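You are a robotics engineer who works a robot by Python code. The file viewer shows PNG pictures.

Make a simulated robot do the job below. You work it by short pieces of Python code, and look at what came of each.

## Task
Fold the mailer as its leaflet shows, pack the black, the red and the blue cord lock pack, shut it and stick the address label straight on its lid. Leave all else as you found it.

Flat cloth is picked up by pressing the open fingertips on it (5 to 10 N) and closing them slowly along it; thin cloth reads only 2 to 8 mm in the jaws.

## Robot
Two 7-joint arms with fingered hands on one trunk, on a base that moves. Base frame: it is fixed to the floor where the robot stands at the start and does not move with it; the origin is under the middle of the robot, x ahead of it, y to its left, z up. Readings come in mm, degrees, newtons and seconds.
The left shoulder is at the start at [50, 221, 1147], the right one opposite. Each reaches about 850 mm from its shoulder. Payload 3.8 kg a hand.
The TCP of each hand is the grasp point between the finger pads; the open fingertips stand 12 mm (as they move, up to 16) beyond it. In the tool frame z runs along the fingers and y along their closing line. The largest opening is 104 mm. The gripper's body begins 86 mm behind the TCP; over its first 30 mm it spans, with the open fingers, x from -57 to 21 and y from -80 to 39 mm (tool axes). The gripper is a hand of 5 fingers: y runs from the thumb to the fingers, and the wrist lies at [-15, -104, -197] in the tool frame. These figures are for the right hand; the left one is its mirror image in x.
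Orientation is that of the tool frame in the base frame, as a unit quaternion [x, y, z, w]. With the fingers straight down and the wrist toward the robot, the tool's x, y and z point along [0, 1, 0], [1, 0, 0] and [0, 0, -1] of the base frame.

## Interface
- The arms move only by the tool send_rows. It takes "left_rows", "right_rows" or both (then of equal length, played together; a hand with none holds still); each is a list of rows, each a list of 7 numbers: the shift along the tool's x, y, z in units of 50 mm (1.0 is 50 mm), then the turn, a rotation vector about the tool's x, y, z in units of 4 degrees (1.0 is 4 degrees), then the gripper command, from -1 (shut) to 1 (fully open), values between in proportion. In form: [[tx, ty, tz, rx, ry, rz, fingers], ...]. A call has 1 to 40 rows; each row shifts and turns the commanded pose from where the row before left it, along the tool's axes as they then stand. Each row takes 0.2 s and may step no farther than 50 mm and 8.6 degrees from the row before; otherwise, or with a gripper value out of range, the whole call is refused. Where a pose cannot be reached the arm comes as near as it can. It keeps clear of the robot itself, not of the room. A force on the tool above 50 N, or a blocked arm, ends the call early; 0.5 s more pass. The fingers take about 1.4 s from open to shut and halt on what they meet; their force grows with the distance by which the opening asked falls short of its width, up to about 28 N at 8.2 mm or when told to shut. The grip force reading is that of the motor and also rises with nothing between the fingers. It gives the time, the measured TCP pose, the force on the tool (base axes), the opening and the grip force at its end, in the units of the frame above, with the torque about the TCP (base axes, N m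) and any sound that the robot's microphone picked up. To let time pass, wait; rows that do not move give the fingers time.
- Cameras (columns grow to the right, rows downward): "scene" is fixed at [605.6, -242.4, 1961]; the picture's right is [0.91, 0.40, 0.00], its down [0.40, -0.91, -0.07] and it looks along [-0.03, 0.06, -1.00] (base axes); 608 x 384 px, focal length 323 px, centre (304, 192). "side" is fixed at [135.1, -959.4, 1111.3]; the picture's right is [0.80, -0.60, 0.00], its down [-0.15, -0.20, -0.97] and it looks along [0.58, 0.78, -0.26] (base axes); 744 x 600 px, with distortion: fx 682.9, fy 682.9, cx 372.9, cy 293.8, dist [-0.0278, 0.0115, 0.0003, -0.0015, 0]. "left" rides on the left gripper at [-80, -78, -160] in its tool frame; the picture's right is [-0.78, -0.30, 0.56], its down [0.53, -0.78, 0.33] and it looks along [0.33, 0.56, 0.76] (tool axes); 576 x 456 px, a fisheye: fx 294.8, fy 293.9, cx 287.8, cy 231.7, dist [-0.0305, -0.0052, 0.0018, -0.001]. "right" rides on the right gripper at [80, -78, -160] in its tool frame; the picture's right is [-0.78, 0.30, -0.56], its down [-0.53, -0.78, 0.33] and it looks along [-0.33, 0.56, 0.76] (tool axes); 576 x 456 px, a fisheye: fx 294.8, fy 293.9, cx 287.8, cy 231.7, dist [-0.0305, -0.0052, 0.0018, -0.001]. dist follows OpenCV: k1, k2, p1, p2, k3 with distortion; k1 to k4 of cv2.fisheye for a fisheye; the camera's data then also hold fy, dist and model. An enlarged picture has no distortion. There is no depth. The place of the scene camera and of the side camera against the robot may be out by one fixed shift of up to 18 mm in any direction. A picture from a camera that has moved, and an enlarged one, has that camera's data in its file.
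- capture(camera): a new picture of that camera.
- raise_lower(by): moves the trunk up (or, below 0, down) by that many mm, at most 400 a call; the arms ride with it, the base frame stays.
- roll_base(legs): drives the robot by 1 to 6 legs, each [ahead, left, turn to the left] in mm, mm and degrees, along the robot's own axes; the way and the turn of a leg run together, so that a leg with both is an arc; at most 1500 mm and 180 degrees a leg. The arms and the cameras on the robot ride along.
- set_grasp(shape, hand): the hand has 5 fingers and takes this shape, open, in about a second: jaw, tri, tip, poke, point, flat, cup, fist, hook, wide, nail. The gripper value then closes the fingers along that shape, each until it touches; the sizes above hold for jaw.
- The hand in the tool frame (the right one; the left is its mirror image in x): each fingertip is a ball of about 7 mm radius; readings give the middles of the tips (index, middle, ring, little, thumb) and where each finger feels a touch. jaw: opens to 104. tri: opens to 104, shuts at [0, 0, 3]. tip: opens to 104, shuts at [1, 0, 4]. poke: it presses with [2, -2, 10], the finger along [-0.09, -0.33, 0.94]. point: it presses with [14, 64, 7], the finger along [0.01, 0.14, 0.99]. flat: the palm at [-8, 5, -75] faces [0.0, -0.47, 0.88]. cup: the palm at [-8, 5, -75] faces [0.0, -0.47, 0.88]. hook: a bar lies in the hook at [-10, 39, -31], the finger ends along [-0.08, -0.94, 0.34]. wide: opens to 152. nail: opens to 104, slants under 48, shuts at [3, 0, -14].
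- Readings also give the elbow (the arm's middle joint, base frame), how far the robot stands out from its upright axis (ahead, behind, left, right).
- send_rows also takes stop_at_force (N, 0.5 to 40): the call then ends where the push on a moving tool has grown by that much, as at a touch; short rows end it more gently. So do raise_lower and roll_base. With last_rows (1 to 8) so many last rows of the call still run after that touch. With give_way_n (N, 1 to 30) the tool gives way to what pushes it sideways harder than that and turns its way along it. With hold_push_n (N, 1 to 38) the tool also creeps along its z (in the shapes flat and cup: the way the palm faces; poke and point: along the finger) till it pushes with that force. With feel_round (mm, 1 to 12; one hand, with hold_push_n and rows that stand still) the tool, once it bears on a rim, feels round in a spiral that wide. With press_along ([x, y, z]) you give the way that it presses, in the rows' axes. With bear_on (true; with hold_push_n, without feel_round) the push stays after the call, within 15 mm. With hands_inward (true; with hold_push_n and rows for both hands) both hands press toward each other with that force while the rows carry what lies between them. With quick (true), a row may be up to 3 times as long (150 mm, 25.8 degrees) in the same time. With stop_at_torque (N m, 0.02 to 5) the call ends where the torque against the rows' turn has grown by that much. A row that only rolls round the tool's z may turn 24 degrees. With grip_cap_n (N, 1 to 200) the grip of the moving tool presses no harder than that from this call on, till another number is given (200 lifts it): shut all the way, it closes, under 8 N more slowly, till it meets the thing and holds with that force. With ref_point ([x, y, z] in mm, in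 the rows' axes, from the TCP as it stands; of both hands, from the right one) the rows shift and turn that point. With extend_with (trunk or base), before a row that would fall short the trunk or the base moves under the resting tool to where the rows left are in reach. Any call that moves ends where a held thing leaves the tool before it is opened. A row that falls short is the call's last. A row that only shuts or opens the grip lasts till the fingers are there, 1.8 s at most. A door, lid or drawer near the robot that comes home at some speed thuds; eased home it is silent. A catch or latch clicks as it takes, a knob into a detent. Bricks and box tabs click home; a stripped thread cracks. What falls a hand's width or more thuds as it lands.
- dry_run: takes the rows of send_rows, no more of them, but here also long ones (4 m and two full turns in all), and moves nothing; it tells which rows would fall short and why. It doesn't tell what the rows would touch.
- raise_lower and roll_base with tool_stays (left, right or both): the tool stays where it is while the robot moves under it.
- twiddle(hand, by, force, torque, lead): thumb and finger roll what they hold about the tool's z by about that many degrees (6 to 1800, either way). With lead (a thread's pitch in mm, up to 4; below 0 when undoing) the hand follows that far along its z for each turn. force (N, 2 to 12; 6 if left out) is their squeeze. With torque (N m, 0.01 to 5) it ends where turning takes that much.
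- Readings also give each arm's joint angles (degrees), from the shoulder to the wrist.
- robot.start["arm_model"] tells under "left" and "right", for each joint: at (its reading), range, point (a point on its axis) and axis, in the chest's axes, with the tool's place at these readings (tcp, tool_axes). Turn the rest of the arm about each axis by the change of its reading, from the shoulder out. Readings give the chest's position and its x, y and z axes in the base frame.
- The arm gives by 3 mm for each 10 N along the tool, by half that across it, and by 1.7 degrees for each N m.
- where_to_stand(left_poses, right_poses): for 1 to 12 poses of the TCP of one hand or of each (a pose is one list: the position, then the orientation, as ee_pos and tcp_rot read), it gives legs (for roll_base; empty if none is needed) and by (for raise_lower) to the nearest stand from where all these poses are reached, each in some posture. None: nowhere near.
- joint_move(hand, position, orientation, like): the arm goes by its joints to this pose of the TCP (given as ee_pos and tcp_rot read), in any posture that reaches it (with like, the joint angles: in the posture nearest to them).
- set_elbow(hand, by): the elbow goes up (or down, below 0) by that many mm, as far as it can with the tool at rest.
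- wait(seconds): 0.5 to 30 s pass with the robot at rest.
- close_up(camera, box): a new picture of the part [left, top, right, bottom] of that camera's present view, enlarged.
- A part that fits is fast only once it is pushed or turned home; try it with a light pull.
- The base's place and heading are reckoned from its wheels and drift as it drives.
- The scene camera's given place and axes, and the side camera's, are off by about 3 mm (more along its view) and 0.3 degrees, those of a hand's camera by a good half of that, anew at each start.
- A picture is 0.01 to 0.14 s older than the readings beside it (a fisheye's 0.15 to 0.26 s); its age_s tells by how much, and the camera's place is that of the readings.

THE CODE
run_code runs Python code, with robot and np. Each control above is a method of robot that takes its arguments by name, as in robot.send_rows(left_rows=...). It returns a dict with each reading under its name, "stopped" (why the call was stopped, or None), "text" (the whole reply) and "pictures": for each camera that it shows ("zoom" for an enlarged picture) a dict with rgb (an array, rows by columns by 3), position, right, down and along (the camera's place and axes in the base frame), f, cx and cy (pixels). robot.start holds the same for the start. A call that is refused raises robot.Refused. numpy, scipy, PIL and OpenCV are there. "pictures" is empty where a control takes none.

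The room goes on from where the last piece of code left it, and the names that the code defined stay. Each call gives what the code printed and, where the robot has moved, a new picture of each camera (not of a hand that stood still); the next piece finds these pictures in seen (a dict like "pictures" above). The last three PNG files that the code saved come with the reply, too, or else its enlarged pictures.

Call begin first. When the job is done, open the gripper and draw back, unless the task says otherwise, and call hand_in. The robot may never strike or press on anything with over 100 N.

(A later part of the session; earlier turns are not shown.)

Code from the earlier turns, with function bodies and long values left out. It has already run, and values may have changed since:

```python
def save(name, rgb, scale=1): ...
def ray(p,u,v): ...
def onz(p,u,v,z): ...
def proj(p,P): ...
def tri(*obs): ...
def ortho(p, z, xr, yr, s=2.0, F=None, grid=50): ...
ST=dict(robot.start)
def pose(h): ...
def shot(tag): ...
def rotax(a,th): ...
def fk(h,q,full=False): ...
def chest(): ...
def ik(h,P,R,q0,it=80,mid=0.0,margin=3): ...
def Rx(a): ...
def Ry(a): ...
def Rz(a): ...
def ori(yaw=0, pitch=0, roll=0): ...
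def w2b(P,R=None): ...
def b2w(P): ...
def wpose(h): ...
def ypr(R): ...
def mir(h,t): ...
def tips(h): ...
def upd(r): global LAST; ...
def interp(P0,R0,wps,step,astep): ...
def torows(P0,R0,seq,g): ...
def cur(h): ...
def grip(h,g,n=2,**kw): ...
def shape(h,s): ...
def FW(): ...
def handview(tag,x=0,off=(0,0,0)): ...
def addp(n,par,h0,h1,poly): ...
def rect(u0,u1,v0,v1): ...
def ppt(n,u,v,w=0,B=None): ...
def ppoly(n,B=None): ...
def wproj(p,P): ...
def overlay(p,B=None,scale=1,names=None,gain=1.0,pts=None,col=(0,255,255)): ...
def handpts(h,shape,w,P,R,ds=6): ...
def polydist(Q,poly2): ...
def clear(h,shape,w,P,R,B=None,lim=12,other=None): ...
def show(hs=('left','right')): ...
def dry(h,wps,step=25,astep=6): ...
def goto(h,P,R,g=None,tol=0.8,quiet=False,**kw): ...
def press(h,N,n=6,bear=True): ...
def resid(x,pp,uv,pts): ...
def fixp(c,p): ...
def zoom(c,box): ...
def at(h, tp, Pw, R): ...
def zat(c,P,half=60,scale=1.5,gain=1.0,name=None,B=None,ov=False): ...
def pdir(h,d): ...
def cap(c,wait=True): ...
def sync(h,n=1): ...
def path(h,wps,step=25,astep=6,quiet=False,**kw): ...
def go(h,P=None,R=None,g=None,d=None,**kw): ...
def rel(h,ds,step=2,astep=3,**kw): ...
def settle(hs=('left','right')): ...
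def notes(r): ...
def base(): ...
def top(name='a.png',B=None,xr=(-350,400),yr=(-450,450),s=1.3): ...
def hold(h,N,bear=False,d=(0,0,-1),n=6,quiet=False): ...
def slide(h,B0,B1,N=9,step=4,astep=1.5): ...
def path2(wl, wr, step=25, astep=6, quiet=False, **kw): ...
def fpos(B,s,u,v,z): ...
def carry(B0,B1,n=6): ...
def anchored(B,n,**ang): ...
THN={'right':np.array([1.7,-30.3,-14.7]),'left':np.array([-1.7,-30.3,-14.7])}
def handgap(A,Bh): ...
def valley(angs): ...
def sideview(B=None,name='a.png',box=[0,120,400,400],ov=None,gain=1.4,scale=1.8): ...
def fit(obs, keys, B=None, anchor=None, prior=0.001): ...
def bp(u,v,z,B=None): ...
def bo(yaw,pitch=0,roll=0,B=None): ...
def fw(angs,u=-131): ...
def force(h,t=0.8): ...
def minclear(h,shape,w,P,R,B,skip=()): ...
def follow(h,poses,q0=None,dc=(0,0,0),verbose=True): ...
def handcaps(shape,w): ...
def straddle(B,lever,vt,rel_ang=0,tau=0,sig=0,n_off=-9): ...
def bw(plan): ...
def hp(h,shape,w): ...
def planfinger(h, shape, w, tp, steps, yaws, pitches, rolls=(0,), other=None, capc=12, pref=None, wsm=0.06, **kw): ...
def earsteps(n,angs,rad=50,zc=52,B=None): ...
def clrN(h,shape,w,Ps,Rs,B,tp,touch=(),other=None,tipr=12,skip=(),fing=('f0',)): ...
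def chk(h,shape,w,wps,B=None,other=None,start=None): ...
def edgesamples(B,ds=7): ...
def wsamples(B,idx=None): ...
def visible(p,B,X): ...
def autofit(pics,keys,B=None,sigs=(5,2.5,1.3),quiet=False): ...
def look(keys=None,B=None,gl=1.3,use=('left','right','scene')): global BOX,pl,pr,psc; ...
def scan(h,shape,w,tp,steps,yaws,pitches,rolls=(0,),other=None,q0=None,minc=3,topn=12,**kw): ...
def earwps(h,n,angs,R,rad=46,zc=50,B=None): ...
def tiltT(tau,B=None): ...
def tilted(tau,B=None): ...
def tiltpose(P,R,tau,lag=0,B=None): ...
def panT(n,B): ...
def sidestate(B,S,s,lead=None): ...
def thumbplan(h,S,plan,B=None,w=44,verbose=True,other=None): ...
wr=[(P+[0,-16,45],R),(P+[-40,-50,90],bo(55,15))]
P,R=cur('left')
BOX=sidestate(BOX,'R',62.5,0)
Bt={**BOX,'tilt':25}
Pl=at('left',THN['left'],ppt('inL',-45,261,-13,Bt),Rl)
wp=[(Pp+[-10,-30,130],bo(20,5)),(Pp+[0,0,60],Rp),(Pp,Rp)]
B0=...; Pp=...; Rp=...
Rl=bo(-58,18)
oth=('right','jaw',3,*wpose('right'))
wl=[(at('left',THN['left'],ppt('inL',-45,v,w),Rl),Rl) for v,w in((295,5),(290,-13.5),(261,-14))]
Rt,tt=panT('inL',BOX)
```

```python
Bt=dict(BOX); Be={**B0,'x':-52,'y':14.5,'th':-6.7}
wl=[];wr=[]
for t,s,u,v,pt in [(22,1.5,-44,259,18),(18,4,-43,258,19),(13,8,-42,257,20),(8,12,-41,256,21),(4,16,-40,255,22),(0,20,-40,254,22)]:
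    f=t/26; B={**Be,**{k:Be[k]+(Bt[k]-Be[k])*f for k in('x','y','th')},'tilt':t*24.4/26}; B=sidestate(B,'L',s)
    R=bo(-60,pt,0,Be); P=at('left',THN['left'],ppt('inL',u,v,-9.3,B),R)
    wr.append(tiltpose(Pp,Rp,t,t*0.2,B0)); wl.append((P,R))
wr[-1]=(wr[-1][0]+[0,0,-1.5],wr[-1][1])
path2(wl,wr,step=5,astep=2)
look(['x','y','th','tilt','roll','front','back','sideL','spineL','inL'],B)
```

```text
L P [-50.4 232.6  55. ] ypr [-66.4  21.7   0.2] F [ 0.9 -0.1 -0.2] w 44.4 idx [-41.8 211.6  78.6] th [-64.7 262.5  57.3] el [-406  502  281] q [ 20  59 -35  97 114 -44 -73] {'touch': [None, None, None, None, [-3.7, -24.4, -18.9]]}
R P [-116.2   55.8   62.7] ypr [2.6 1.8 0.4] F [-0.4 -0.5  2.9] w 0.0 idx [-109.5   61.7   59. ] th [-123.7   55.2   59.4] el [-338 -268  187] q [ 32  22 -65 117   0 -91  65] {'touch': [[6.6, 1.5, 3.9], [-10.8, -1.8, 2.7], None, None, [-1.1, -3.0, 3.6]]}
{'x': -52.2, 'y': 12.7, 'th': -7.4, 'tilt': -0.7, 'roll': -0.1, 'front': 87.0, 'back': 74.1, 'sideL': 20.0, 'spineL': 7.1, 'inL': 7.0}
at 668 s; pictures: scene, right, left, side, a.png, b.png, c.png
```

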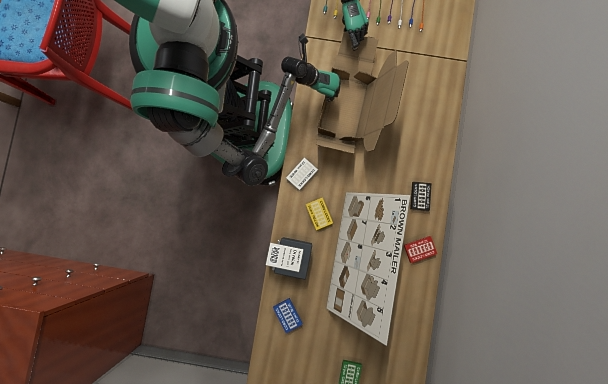

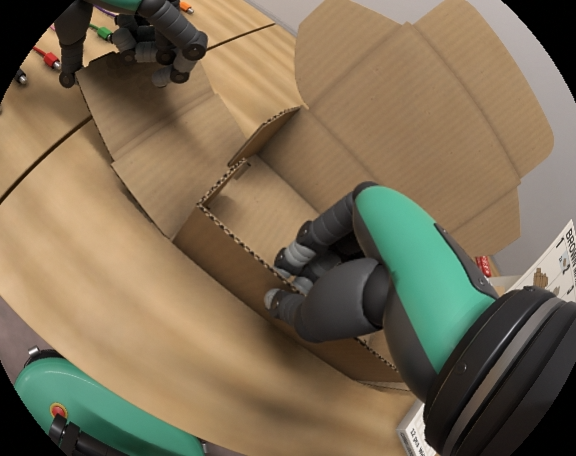

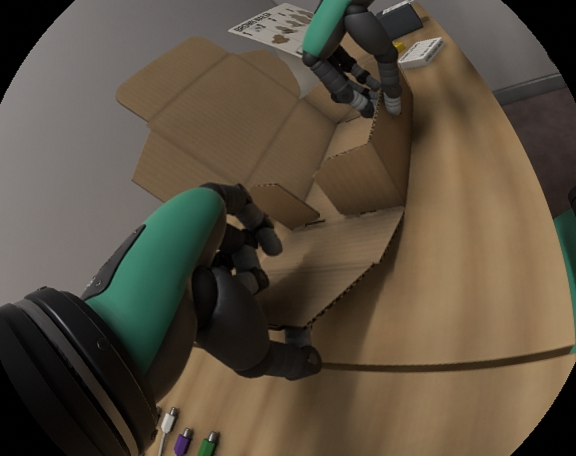

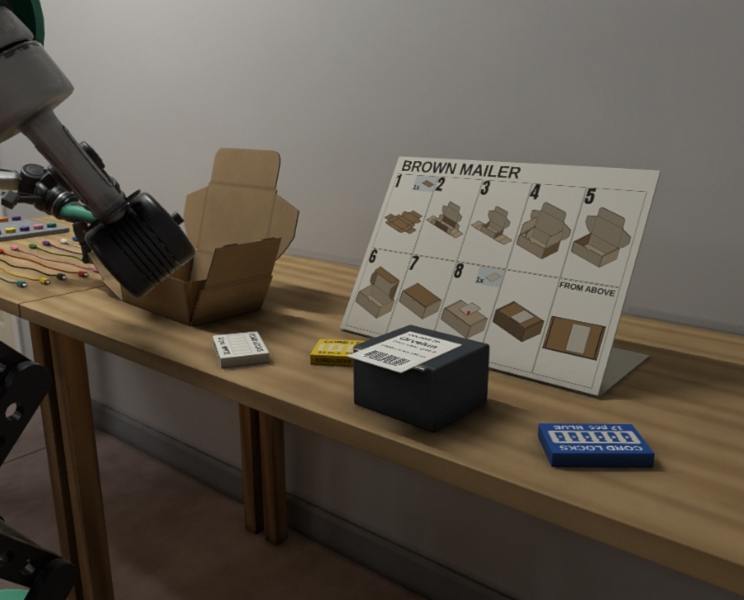

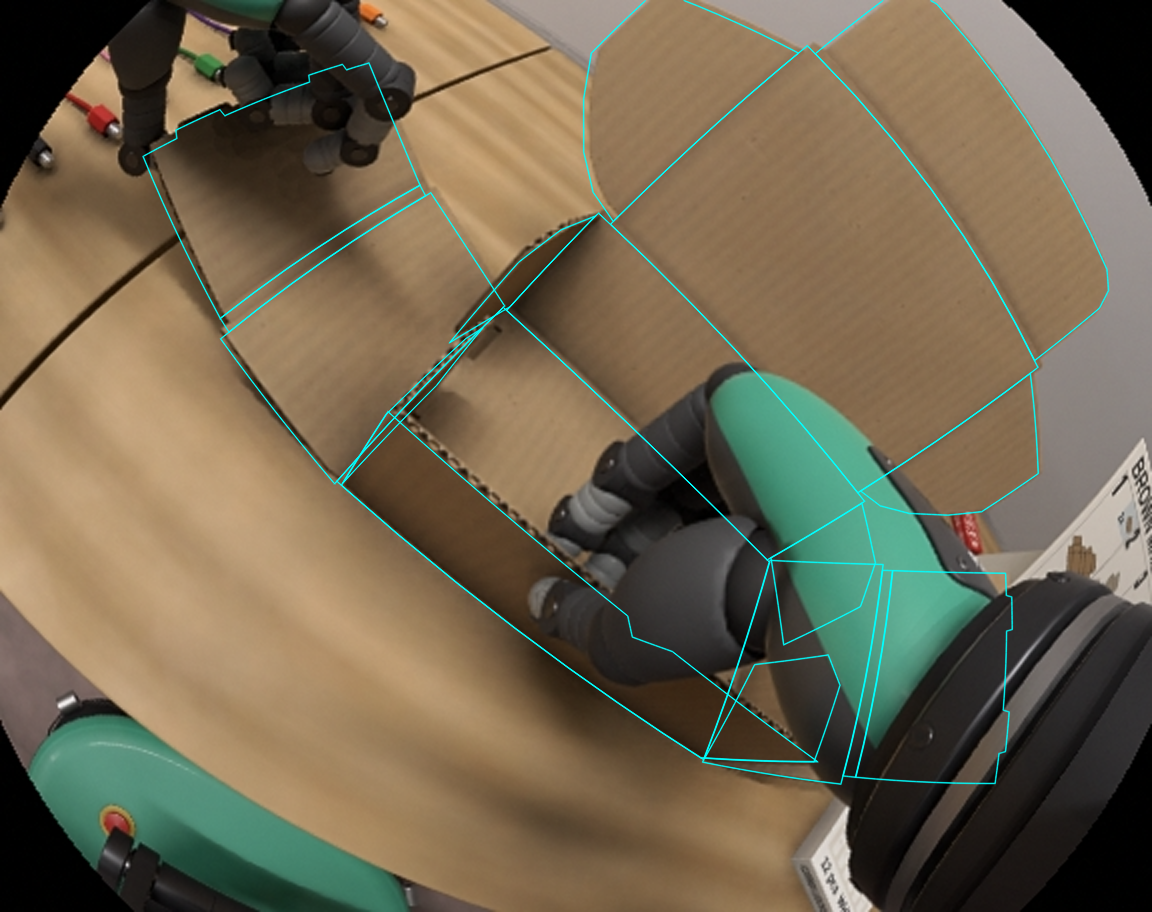

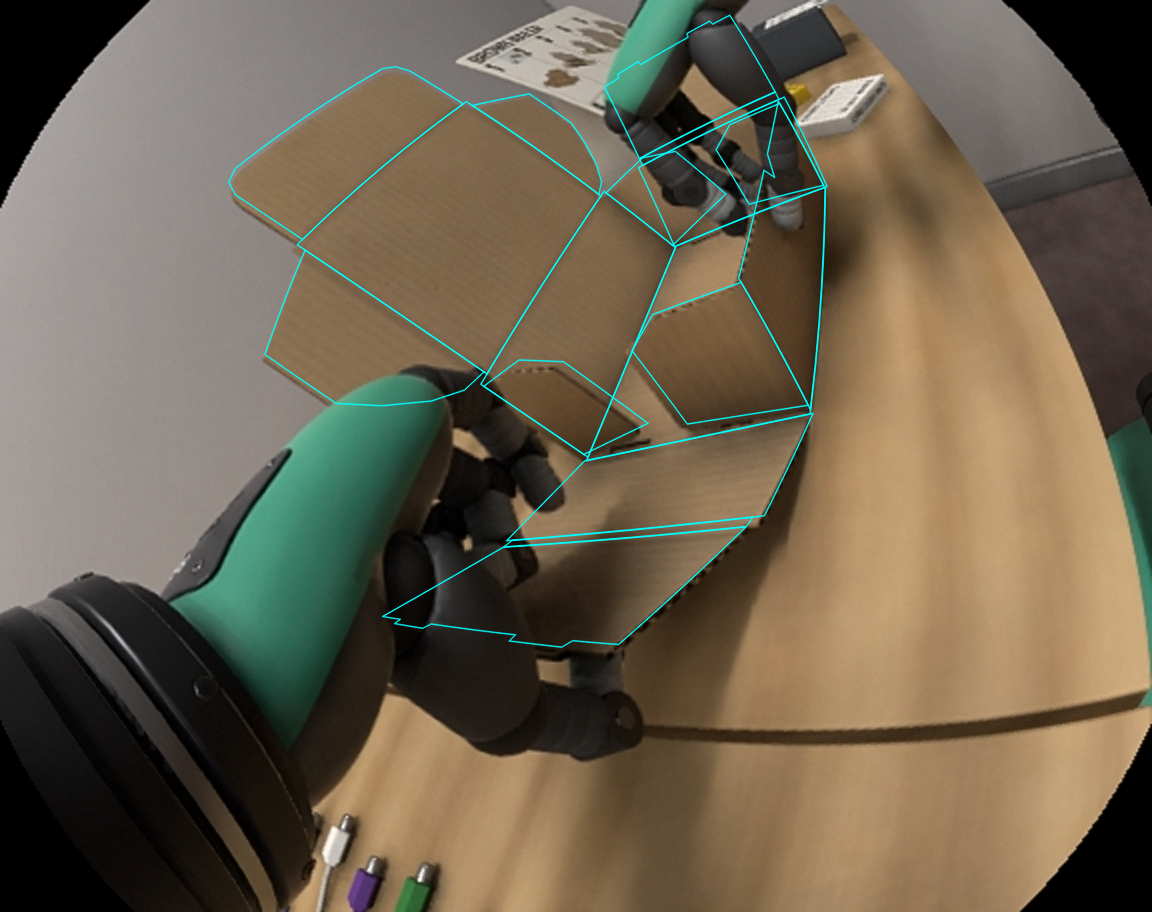

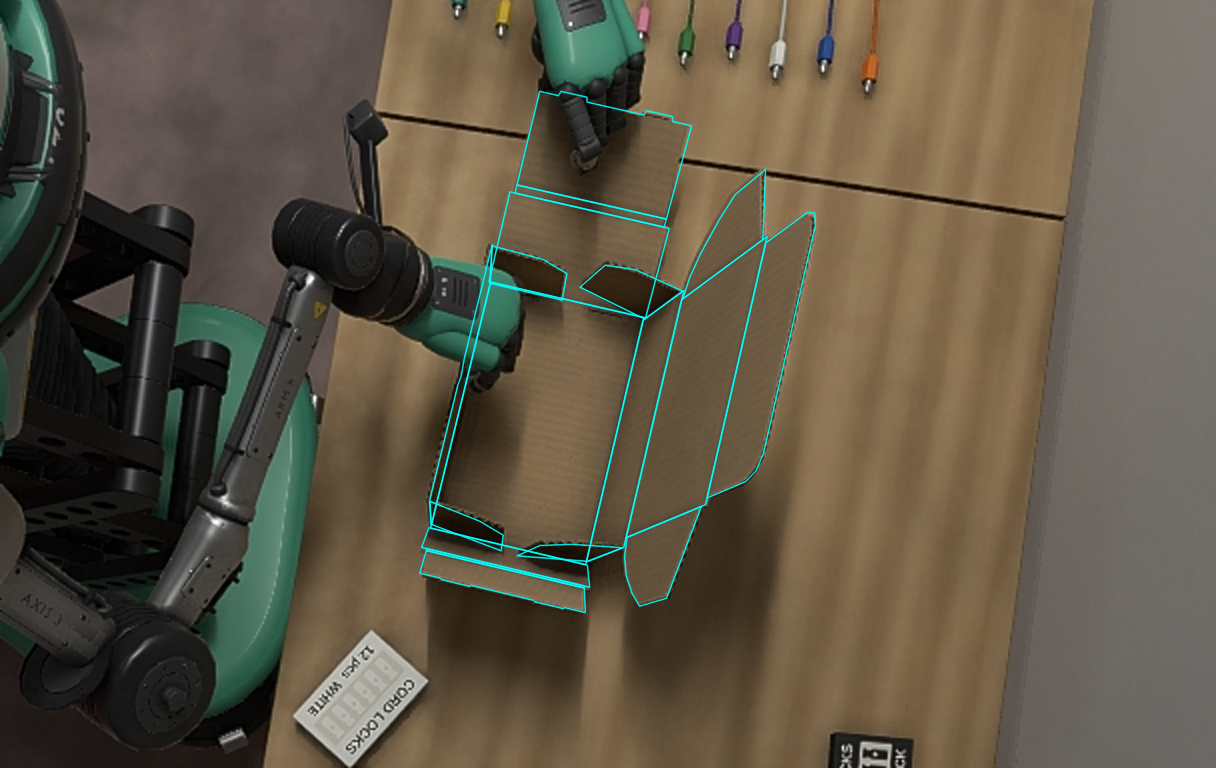

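```python
BOX.update(tilt=0,roll=0,back=75,y=13.5,x=-51.5); oth=('right','jaw',3,*wpose('right'))
plan=[(30,7,-42,253,62,22),(45,7,-40,251,66,24),(60,8,-36,250,72,26),(72,9,-32,250,77,28),(82,9,-28,250,80,30),(90,10,-24,250,80,32),(90,14,-24,250,80,32)]
wl=thumbplan('left','L',plan,other=oth); res=follow('left',wl)
if max(r[1] for r in res)<1:
    path('left',wl[:4],step=6,astep=3,quiet=True)
    for x in wl[4:]:
        path('left',[x],step=5,astep=3,quiet=True); print(force('left',0.5))
    look(['x','y','th','front','back','sideL','spineL','inL'],sidestate(BOX,'L',89,14))
```

```text
30 7 [-50. 218.  75.] {'inL': ('t', -1)}
45 7 [-53. 192. 103.] {'inL': ('t', -1)}
60 8 [-57. 159. 125.] {'inL': ('t', -1)}
72 9 [-59. 129. 136.] {'inL': ('t', -1), 'hand': ('f0', 'palm', 39)}
82 9 [-60. 105. 141.] {'inL': ('t', -1), 'hand': ('f0', 'palm', 28)}
90 10 [-59.  83. 142.] {'inL': ('t', -1), 'hand': ('f0', 'palm', 24)}
90 14 [-60.  75. 140.] {'inL': ('t', 0), 'hand': ('f0', 'palm', 22)}
[ 20  55 -30  98 109 -50 -69] 0.0 0.0 el [-403.  492.  266.]
[ 20  51 -26 100 106 -55 -66] 0.0 0.0 el [-397.  480.  254.]
[ 24  46 -26 100 104 -62 -66] 0.0 0.0 el [-381.  460.  239.]
[ 26  41 -26  98 103 -66 -66] 0.0 0.0 el [-365.  440.  228.]
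[ 28  36 -27  97 102 -69 -67] 0.0 0.0 el [-355.  422.  219.]
[ 28  33 -27  96 101 -68 -67] 0.0 0.0 el [-352.  408.  210.]
[ 28  32 -27  96 100 -68 -67] 0.0 0.0 el [-352.  402.  207.]
[-0.4  0.5  0.7]
[0.2 1.2 1.4]
[ 0.3  1.5 -0.3]
{'x': -51.9, 'y': 15.0, 'th': -7.9, 'front': 85.9, 'back': 74.7, 'sideL': 92.2, 'spineL': 11.8, 'inL': 11.6}
at 679 s; pictures: scene, left, side, a.png, b.png, c.png
```

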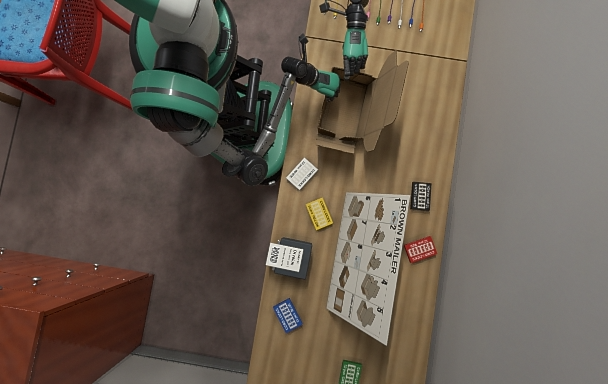

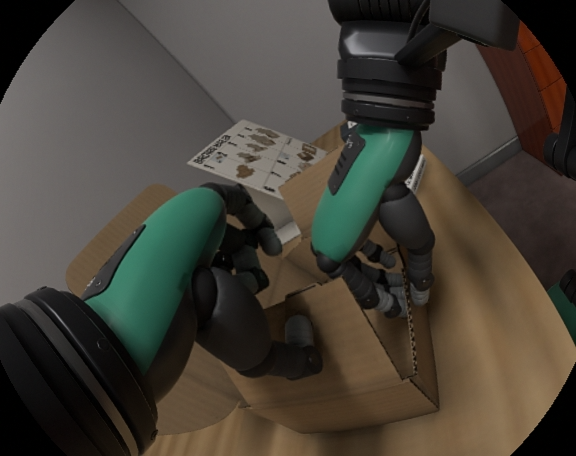

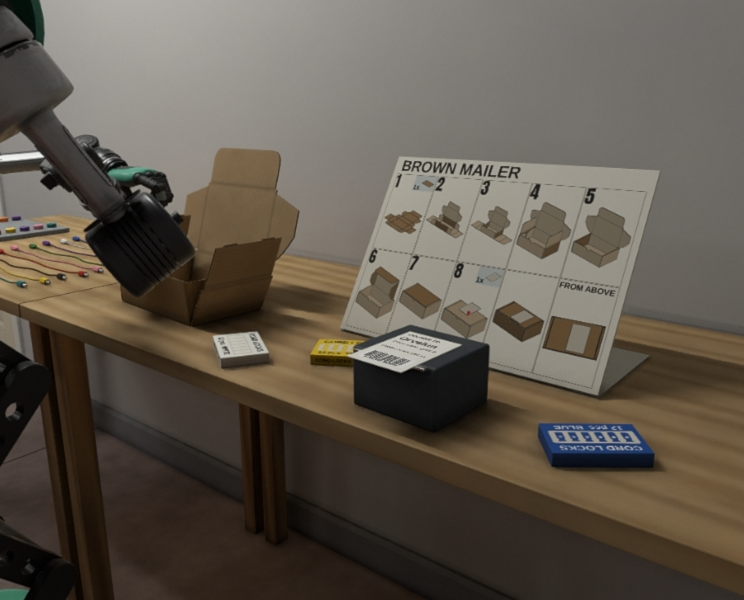

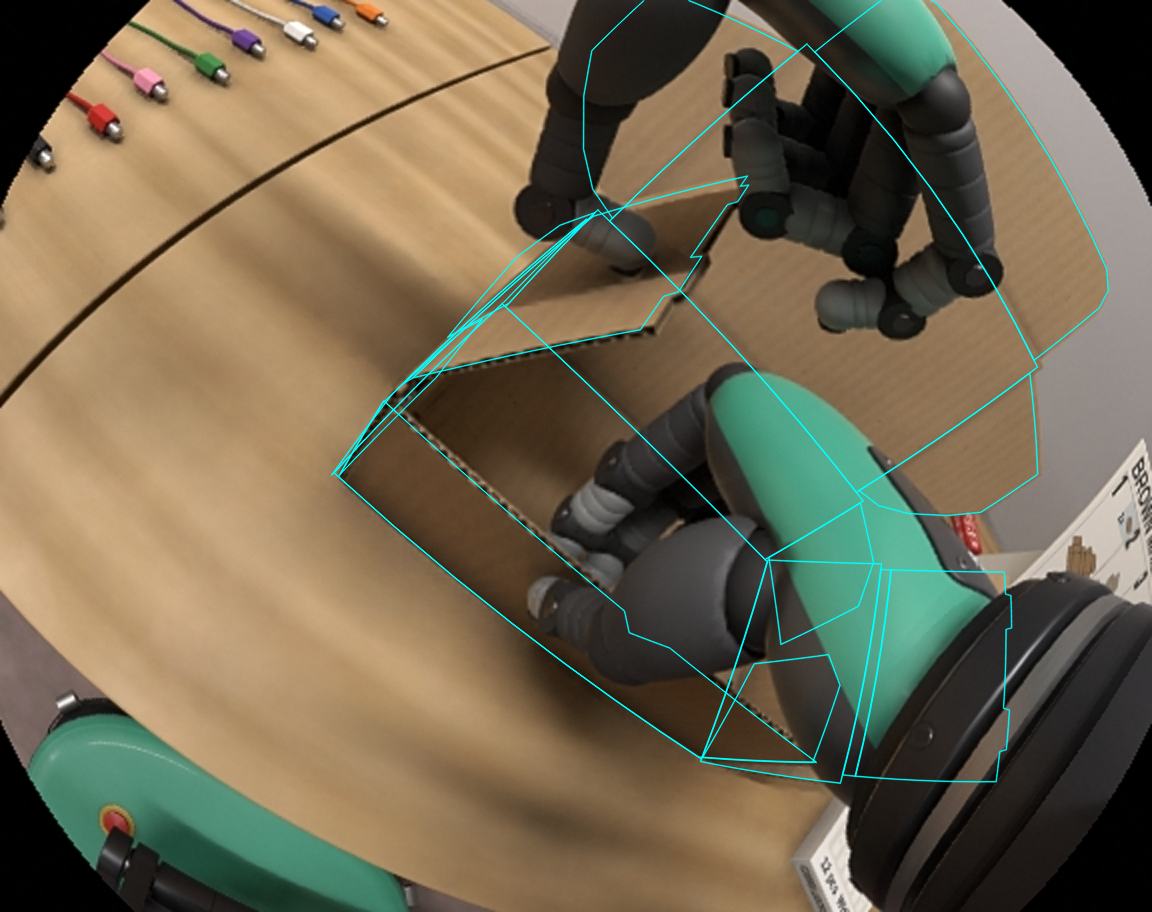

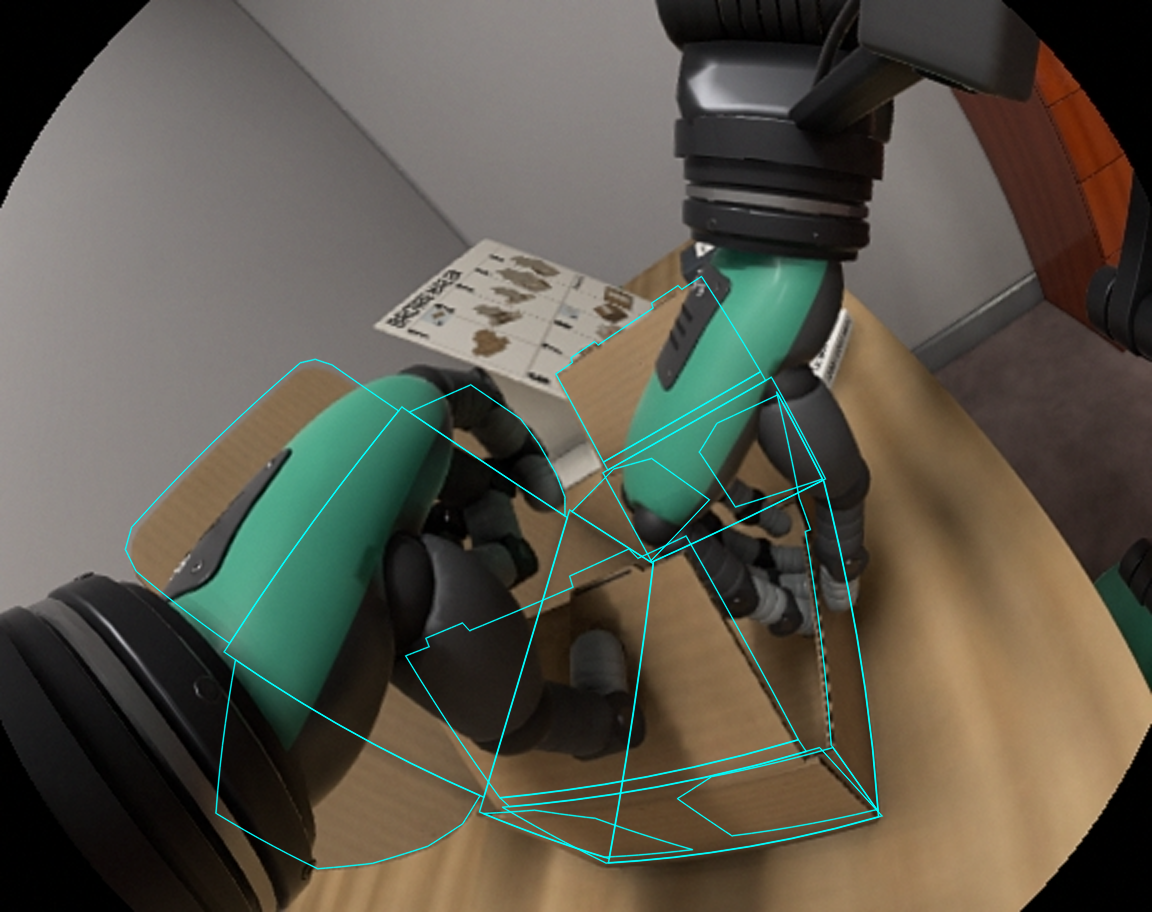

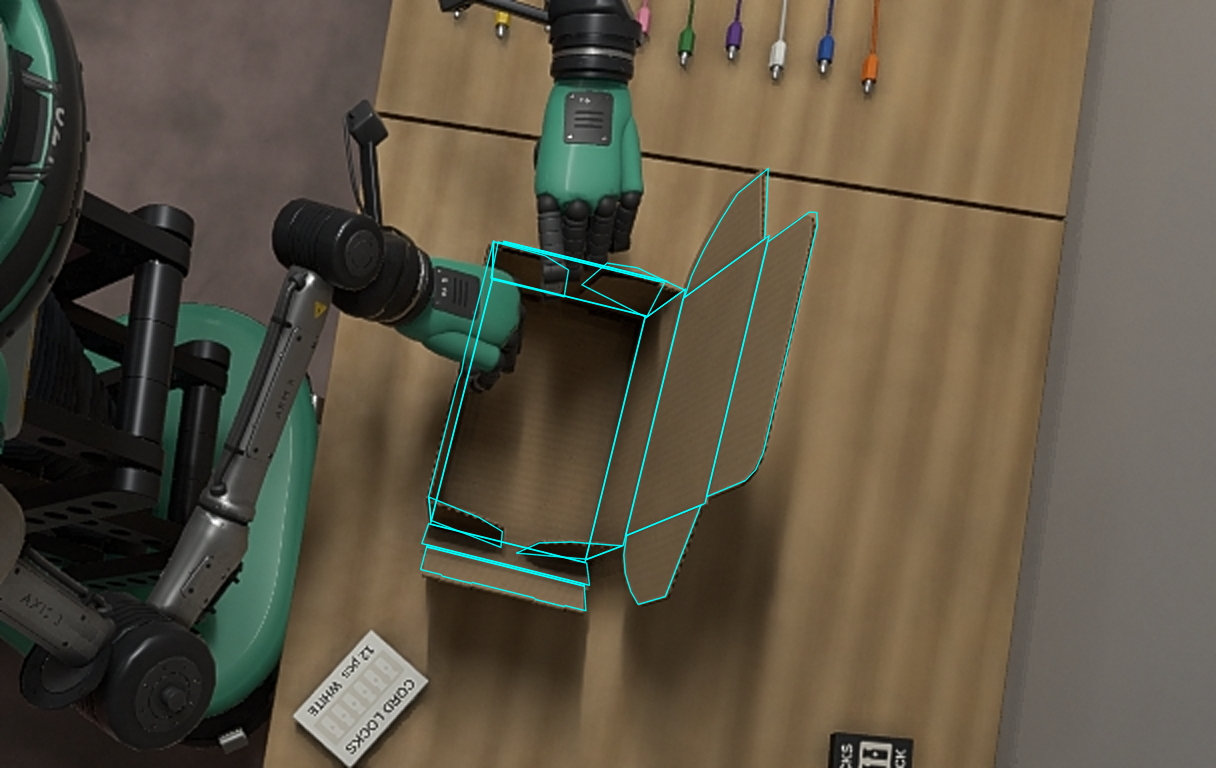

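```python
BOX.update(x=-51.7,y=14,th=-7.7,front=87)
wl=thumbplan('left','L',[(85,9,-26,250,80,30),(75,5,-28,250,78,28),(66,2,-30,252,76,26),(58,0,-30,254,74,24)],verbose=False)
path('left',wl,step=7,astep=3,quiet=True)
BOX=sidestate(BOX,'L',63,0)
P,R=cur('left'); wl=[(P+[0,16,45],R),(P+[-50,50,90],bo(-50,15))]
chk('left','nail',44,wl,other=oth); path('left',wl,step=12,quiet=True)
shape('left','jaw'); grip('left',0.15,3,grip_cap_n=25); print(np.array(ST['left_fingertips']),ST['left_grip_width'])
look(['x','y','th','front','back','sideL','sideR'])
def rollplan(h,S,plan,B=None,u0=-14,yaw=90,other=None,verbose=True):
    # plan rows: side angle, total spine fold, finger radius, thumb height (or -pitch when the thumb is free), thumb bite, finger bite
    B=B or BOX; sg=1 if S=='L' else -1; out=[]; Rb=Rz(B['th']); o=np.array([B['x'],B['y'],0])
    for s,ph,rho,zt,tb,fb in plan:
        b={**B,'side'+S:s,'spine'+S:ph/2,'in'+S:ph/2}
        F=Rb.T@(ppt('in'+S,u0,sg*(193.9+rho),-9+fb,b)-o)
        if zt>0: T=np.array([u0,sg*(112.6+9.3-tb),zt]); d=np.linalg.norm(F-T); pt=np.degrees(np.arcsin((F[2]-T[2])/d))
        else: pt=-zt; d=72; T=F+d*np.array([0,sg*np.cos(np.radians(pt)),-np.sin(np.radians(pt))])
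        w=max(d-15,0); R=bo(-sg*yaw,pt,0,B); P=Rb@((F+T)/2)+o-R@np.array([0,0,4.])
        out.append((P,R,w/52-1))
        if verbose: print(s,ph,'P',P.round(),'pt',round(pt),'w',round(w,1),clear(h,'jaw',w,P,R,b,lim=8,other=other))
    return out
RP=[(63,0,64,-52,0,-14),(63,0,64,-52,0,0),(72,10,62,-52,0,0),(82,16,60,-54,0,0),(90,24,57,-55,0,0),(90,45,53,-54,0,0),(90,60,51,66,0,0),(90,75,50,63,1,0),(90,90,50,60,1.5,0),(90,105,50,57,1.5,0),(90,120,49,54,1.5,0),(90,135,47,51,1.5,0),(90,150,43,48,1.5,0),(90,165,39,45,1.5,0),(90,180,36,43,1.5,0)]
Ph=bp(-8,-45,13.5); Rh=bo(80,0); oth=('right','tip',70,Ph,Rh); print(clear(*oth,lim=25))
wl=rollplan('left','L',RP,other=oth); follow('left',[x[:2] for x in wl]);
```

```text
clear [(6.8, 'inL:f1'), (29.1, 'inL:t')]
[[ -6.4  35.5   4.2]
 [ 11.6  36.4   4.2]
 [ 27.3  38.7   0.7]
 [ 42.4  39.5 -12.2]
 [  1.5 -36.7   3.3]] 58.3
{'x': -52.7, 'y': 13.0, 'th': -7.6, 'front': 85.9, 'back': 74.7, 'sideL': 63.8, 'sideR': 62.1}
{'floor': ('f0', 0), 'sideR': ('t', 18), 'efR': ('t', 18), 'table': ('f0', 3)}
63 0 P [-37. 237.  95.] pt 52 w 57 {}
63 0 P [-39. 225. 101.] pt 52 w 57 {'inL': ('f1', 1)}
72 10 P [-43. 193. 113.] pt 52 w 57 {'inL': ('f1', 1)}
82 16 P [-47. 162. 116.] pt 54 w 57 {'inL': ('f1', 0)}
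90 24 P [-51. 134. 111.] pt 55 w 57 {'inL': ('f1', 0)}
90 45 P [-53. 117.  99.] pt 54 w 57 {'sideL': ('t', 0), 'spineL': ('t', 2), 'inL': ('f1', 0), 'efL': ('t', 5)}
90 60 P [-54. 113.  94.] pt 43 w 56.8 {'sideL': ('t', 0), 'spineL': ('t', 4), 'inL': ('f1', 0), 'efL': ('t', 5)}
90 75 P [-54. 108.  86.] pt 35 w 55.7 {'sideL': ('t', -1), 'spineL': ('t', 5), 'inL': ('f1', 0), 'efL': ('t', 3)}
90 90 P [-55. 105.  79.] pt 26 w 54.2 {'sideL': ('t', -2), 'spineL': ('t', 5), 'inL': ('f1', 0), 'efL': ('t', 3)}
90 105 P [-55. 104.  70.] pt 17 w 51.4 {'sideL': ('t', -2), 'spineL': ('t', 4), 'inL': ('f1', 0), 'efL': ('t', 2)}
90 120 P [-55. 105.  62.] pt 8 w 46.0 {'sideL': ('t', -2), 'spineL': ('t', 2), 'inL': ('f1', 0), 'efL': ('t', 2)}
90 135 P [-54. 108.  55.] pt 1 w 38.4 {'sideL': ('t', -2), 'spineL': ('t', 1), 'inL': ('f1', 0), 'efL': ('t', 2)}
90 150 P [-54. 112.  51.] pt -4 w 28.5 {'sideL': ('t', -2), 'spineL': ('t', 1), 'inL': ('f1', 0), 'efL': ('t', 2)}
90 165 P [-53. 117.  47.] pt -6 w 18.2 {'sideL': ('t', -2), 'spineL': ('t', 2), 'inL': ('f1', 0), 'efL': ('t', 2)}
90 180 P [-52. 122.  46.] pt -7 w 8.5 {'sideL': ('t', -2), 'spineL': ('t', 4), 'inL': ('f1', 0), 'efL': ('t', 2)}
[  42   32  -29   42  129 -103 -106] 0.0 0.0 el [-299.  399.  243.]
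[  39   30  -22   48  124 -102 -103] 0.0 0.0 el [-308.  395.  232.]
[ 35  29 -19  57 122 -98 -97] 0.0 0.0 el [-321.  389.  218.]
[ 32  25 -17  61 121 -96 -96] 0.0 0.0 el [-327.  375.  206.]
[ 31  22 -17  63 119 -94 -95] 0.0 0.0 el [-331.  361.  197.]
[ 30  21 -18  63 117 -92 -96] 0.0 0.0 el [-332.  353.  193.]
[ 30  24 -22  71 111 -86 -91] 0.0 0.0 el [-335.  369.  198.]
[ 31  27 -27  76 106 -82 -86] 0.0 0.0 el [-333.  380.  205.]
[ 34  30 -32  81 100 -78 -80] 0.0 0.0 el [-326.  391.  215.]
[ 38  32 -39  84  95 -76 -74] 0.0 0.0 el [-317.  398.  227.]
[ 42  34 -46  87  89 -74 -68] 0.0 0.0 el [-305.  403.  240.]
[ 46  35 -52  88  85 -73 -62] 0.0 0.0 el [-293.  404.  253.]
[ 50  35 -57  88  83 -73 -59] 0.0 0.0 el [-285.  405.  262.]
[ 52  36 -60  88  83 -72 -58] 0.0 0.0 el [-282.  408.  269.]
[ 53  37 -62  88  83 -72 -58] 0.0 0.0 el [-279.  410.  274.]
at 690 s; pictures: scene, left, side, a.png, b.png, c.png
```

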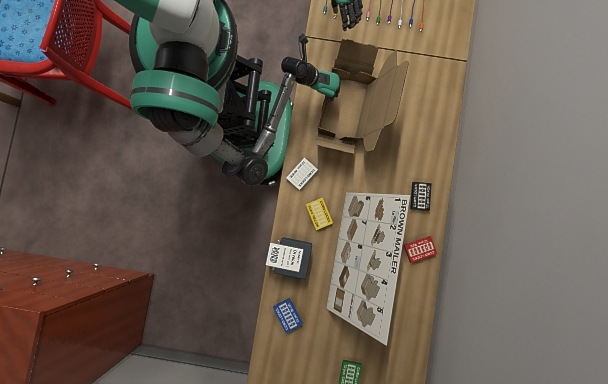

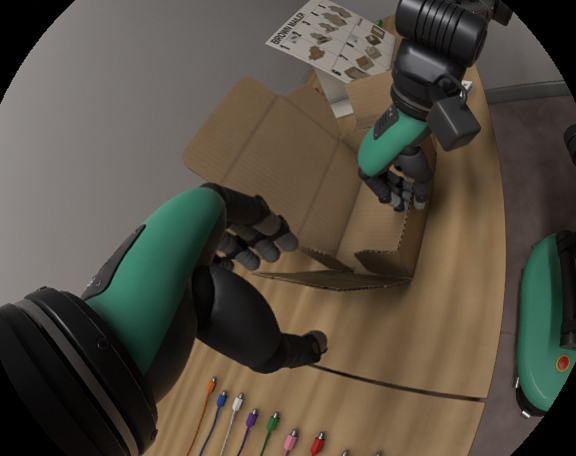

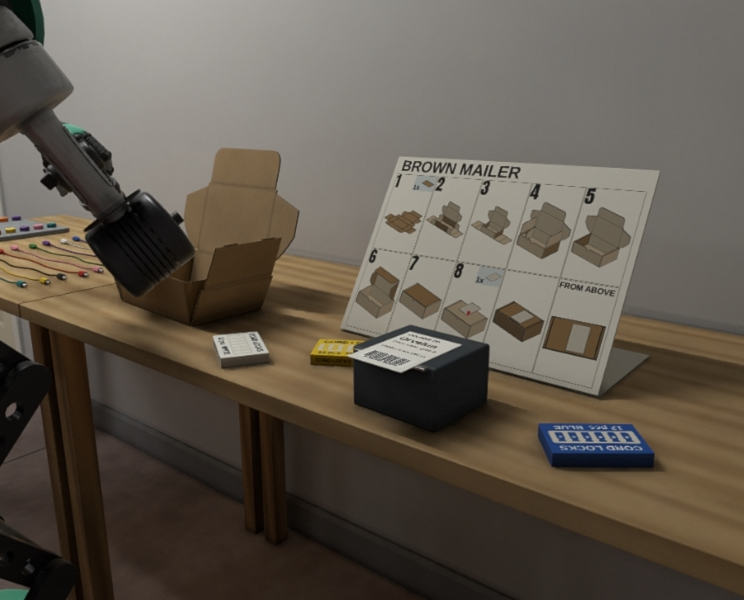

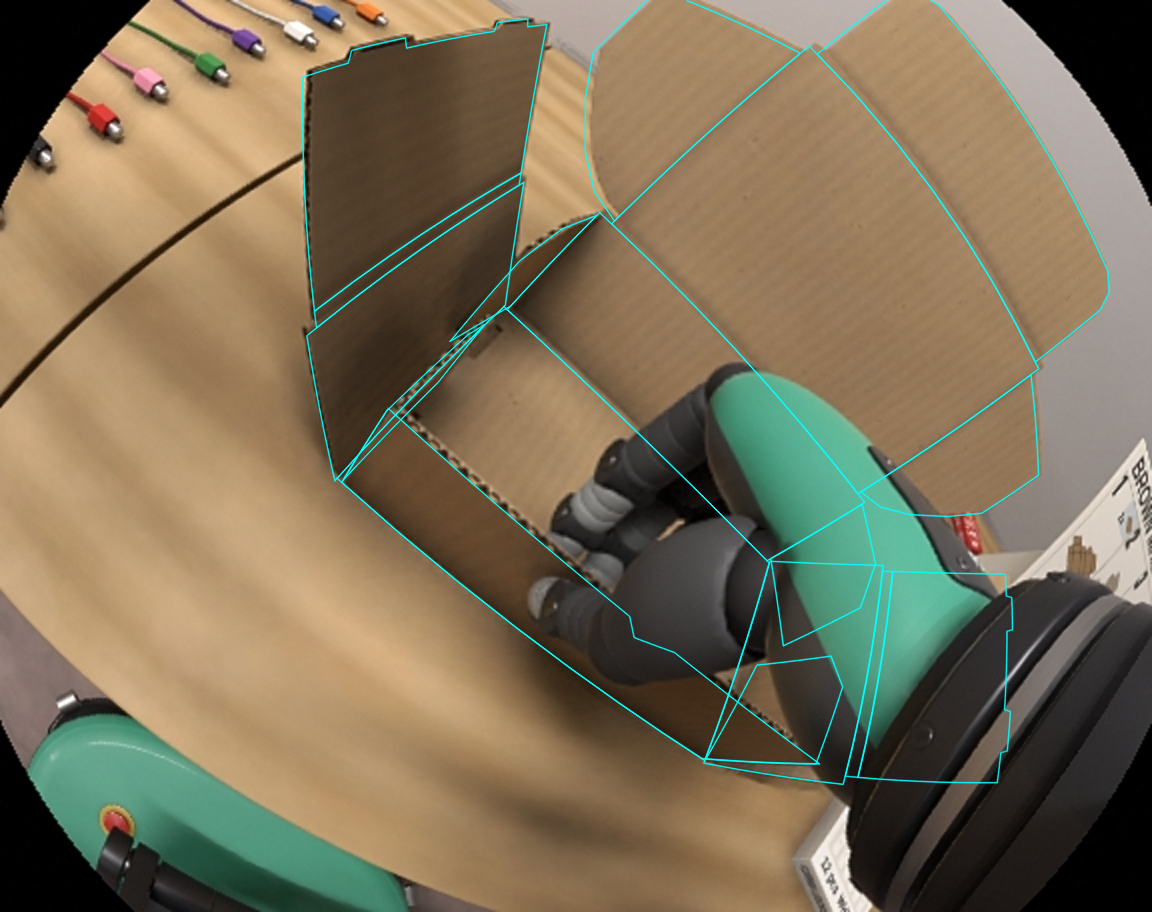

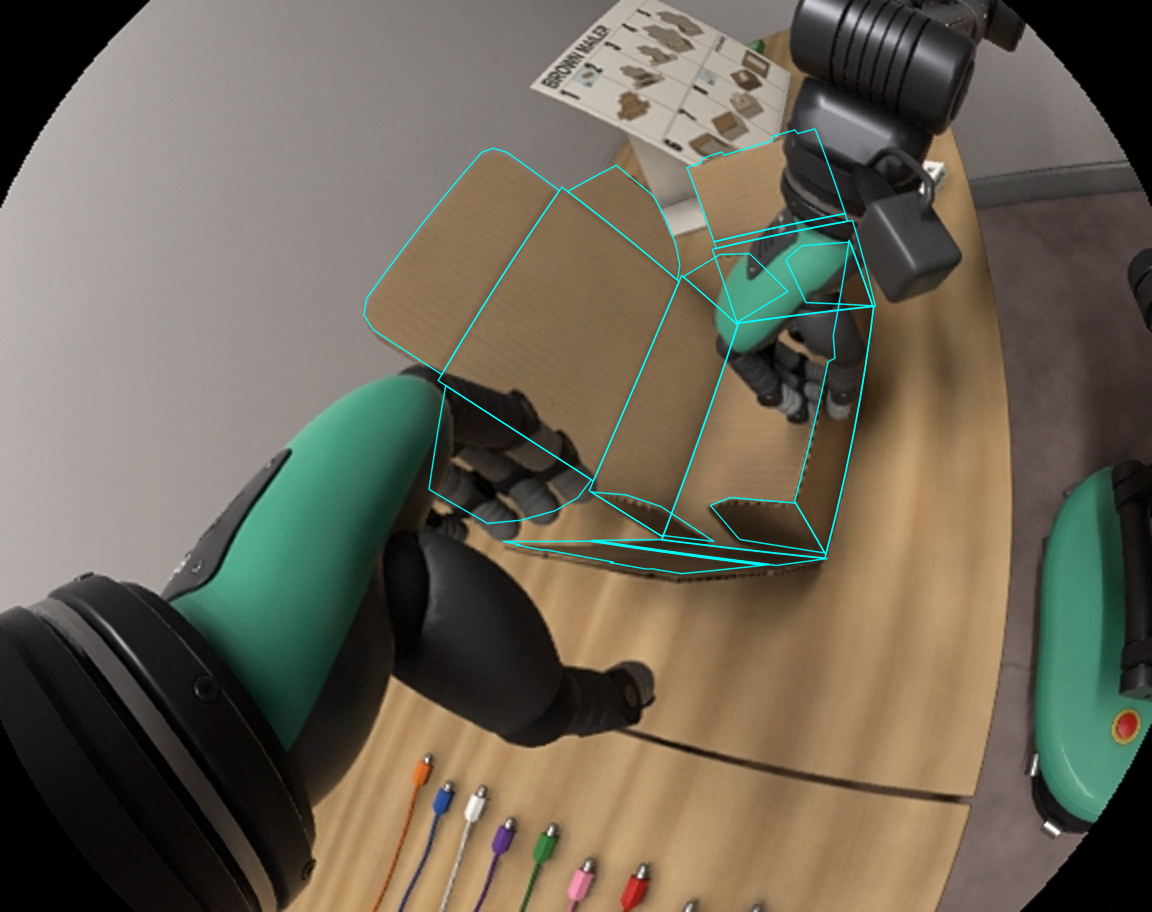

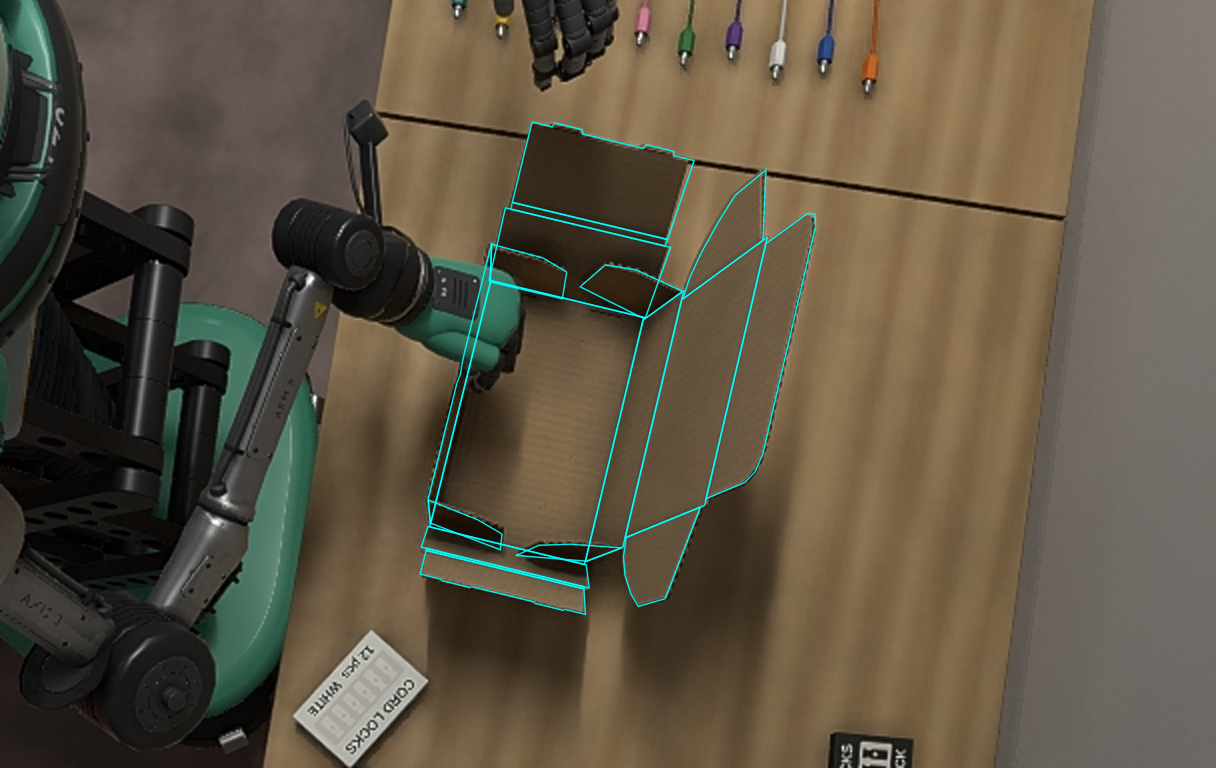

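```python
P,R=cur('right'); c=np.array([BOX['x'],BOX['y'],0]); D=Rz(7.5); c2=np.array([-55,32,0])
P2=c2+D@(P-c); R2=D@R
follow('right',[(P2,R2)])
path('right',[(P+[0,0,3.5],R),(P2+[0,0,3.5],R2),(P2+[0,0,1.5],R2)],step=4,astep=1.5)
grip('right',-0.35,3,grip_cap_n=200); settle(('right',))
P,R=cur('right'); path('right',[(P+[0,0,50],R),(P+[0,-60,110],bo(45,0))],step=15,quiet=True)
shape('right','tip'); grip('right',0.35)
look(['x','y','th','front','back','sideL','sideR'],{**BOX,'x':-55,'y':32,'th':0})
```

```text
[ 33  23 -66 118   2 -86  60] 0.0 0.0 el [-339. -274.  189.]
R P [-122.7   66.5   62.8] ypr [10.   2.1  0.1] F [-0.3  0.5 -0.1] w 0.0 idx [-116.9   72.9   59.1] th [-130.1   64.9   59.4] el [-336 -272  190] q [ 34  23 -67 118   2 -87  61] {'touch': [[6.1, 1.9, 4.2], [-10.1, -2.1, 3.4], None, None, [-0.9, -3.4, 3.0]]}
{'x': -59.4, 'y': 25.0, 'th': -6.6, 'front': 86.9, 'back': 74.6, 'sideL': 63.8, 'sideR': 62.0}
at 699 s; pictures: scene, right, side, a.png, b.png, c.png
```

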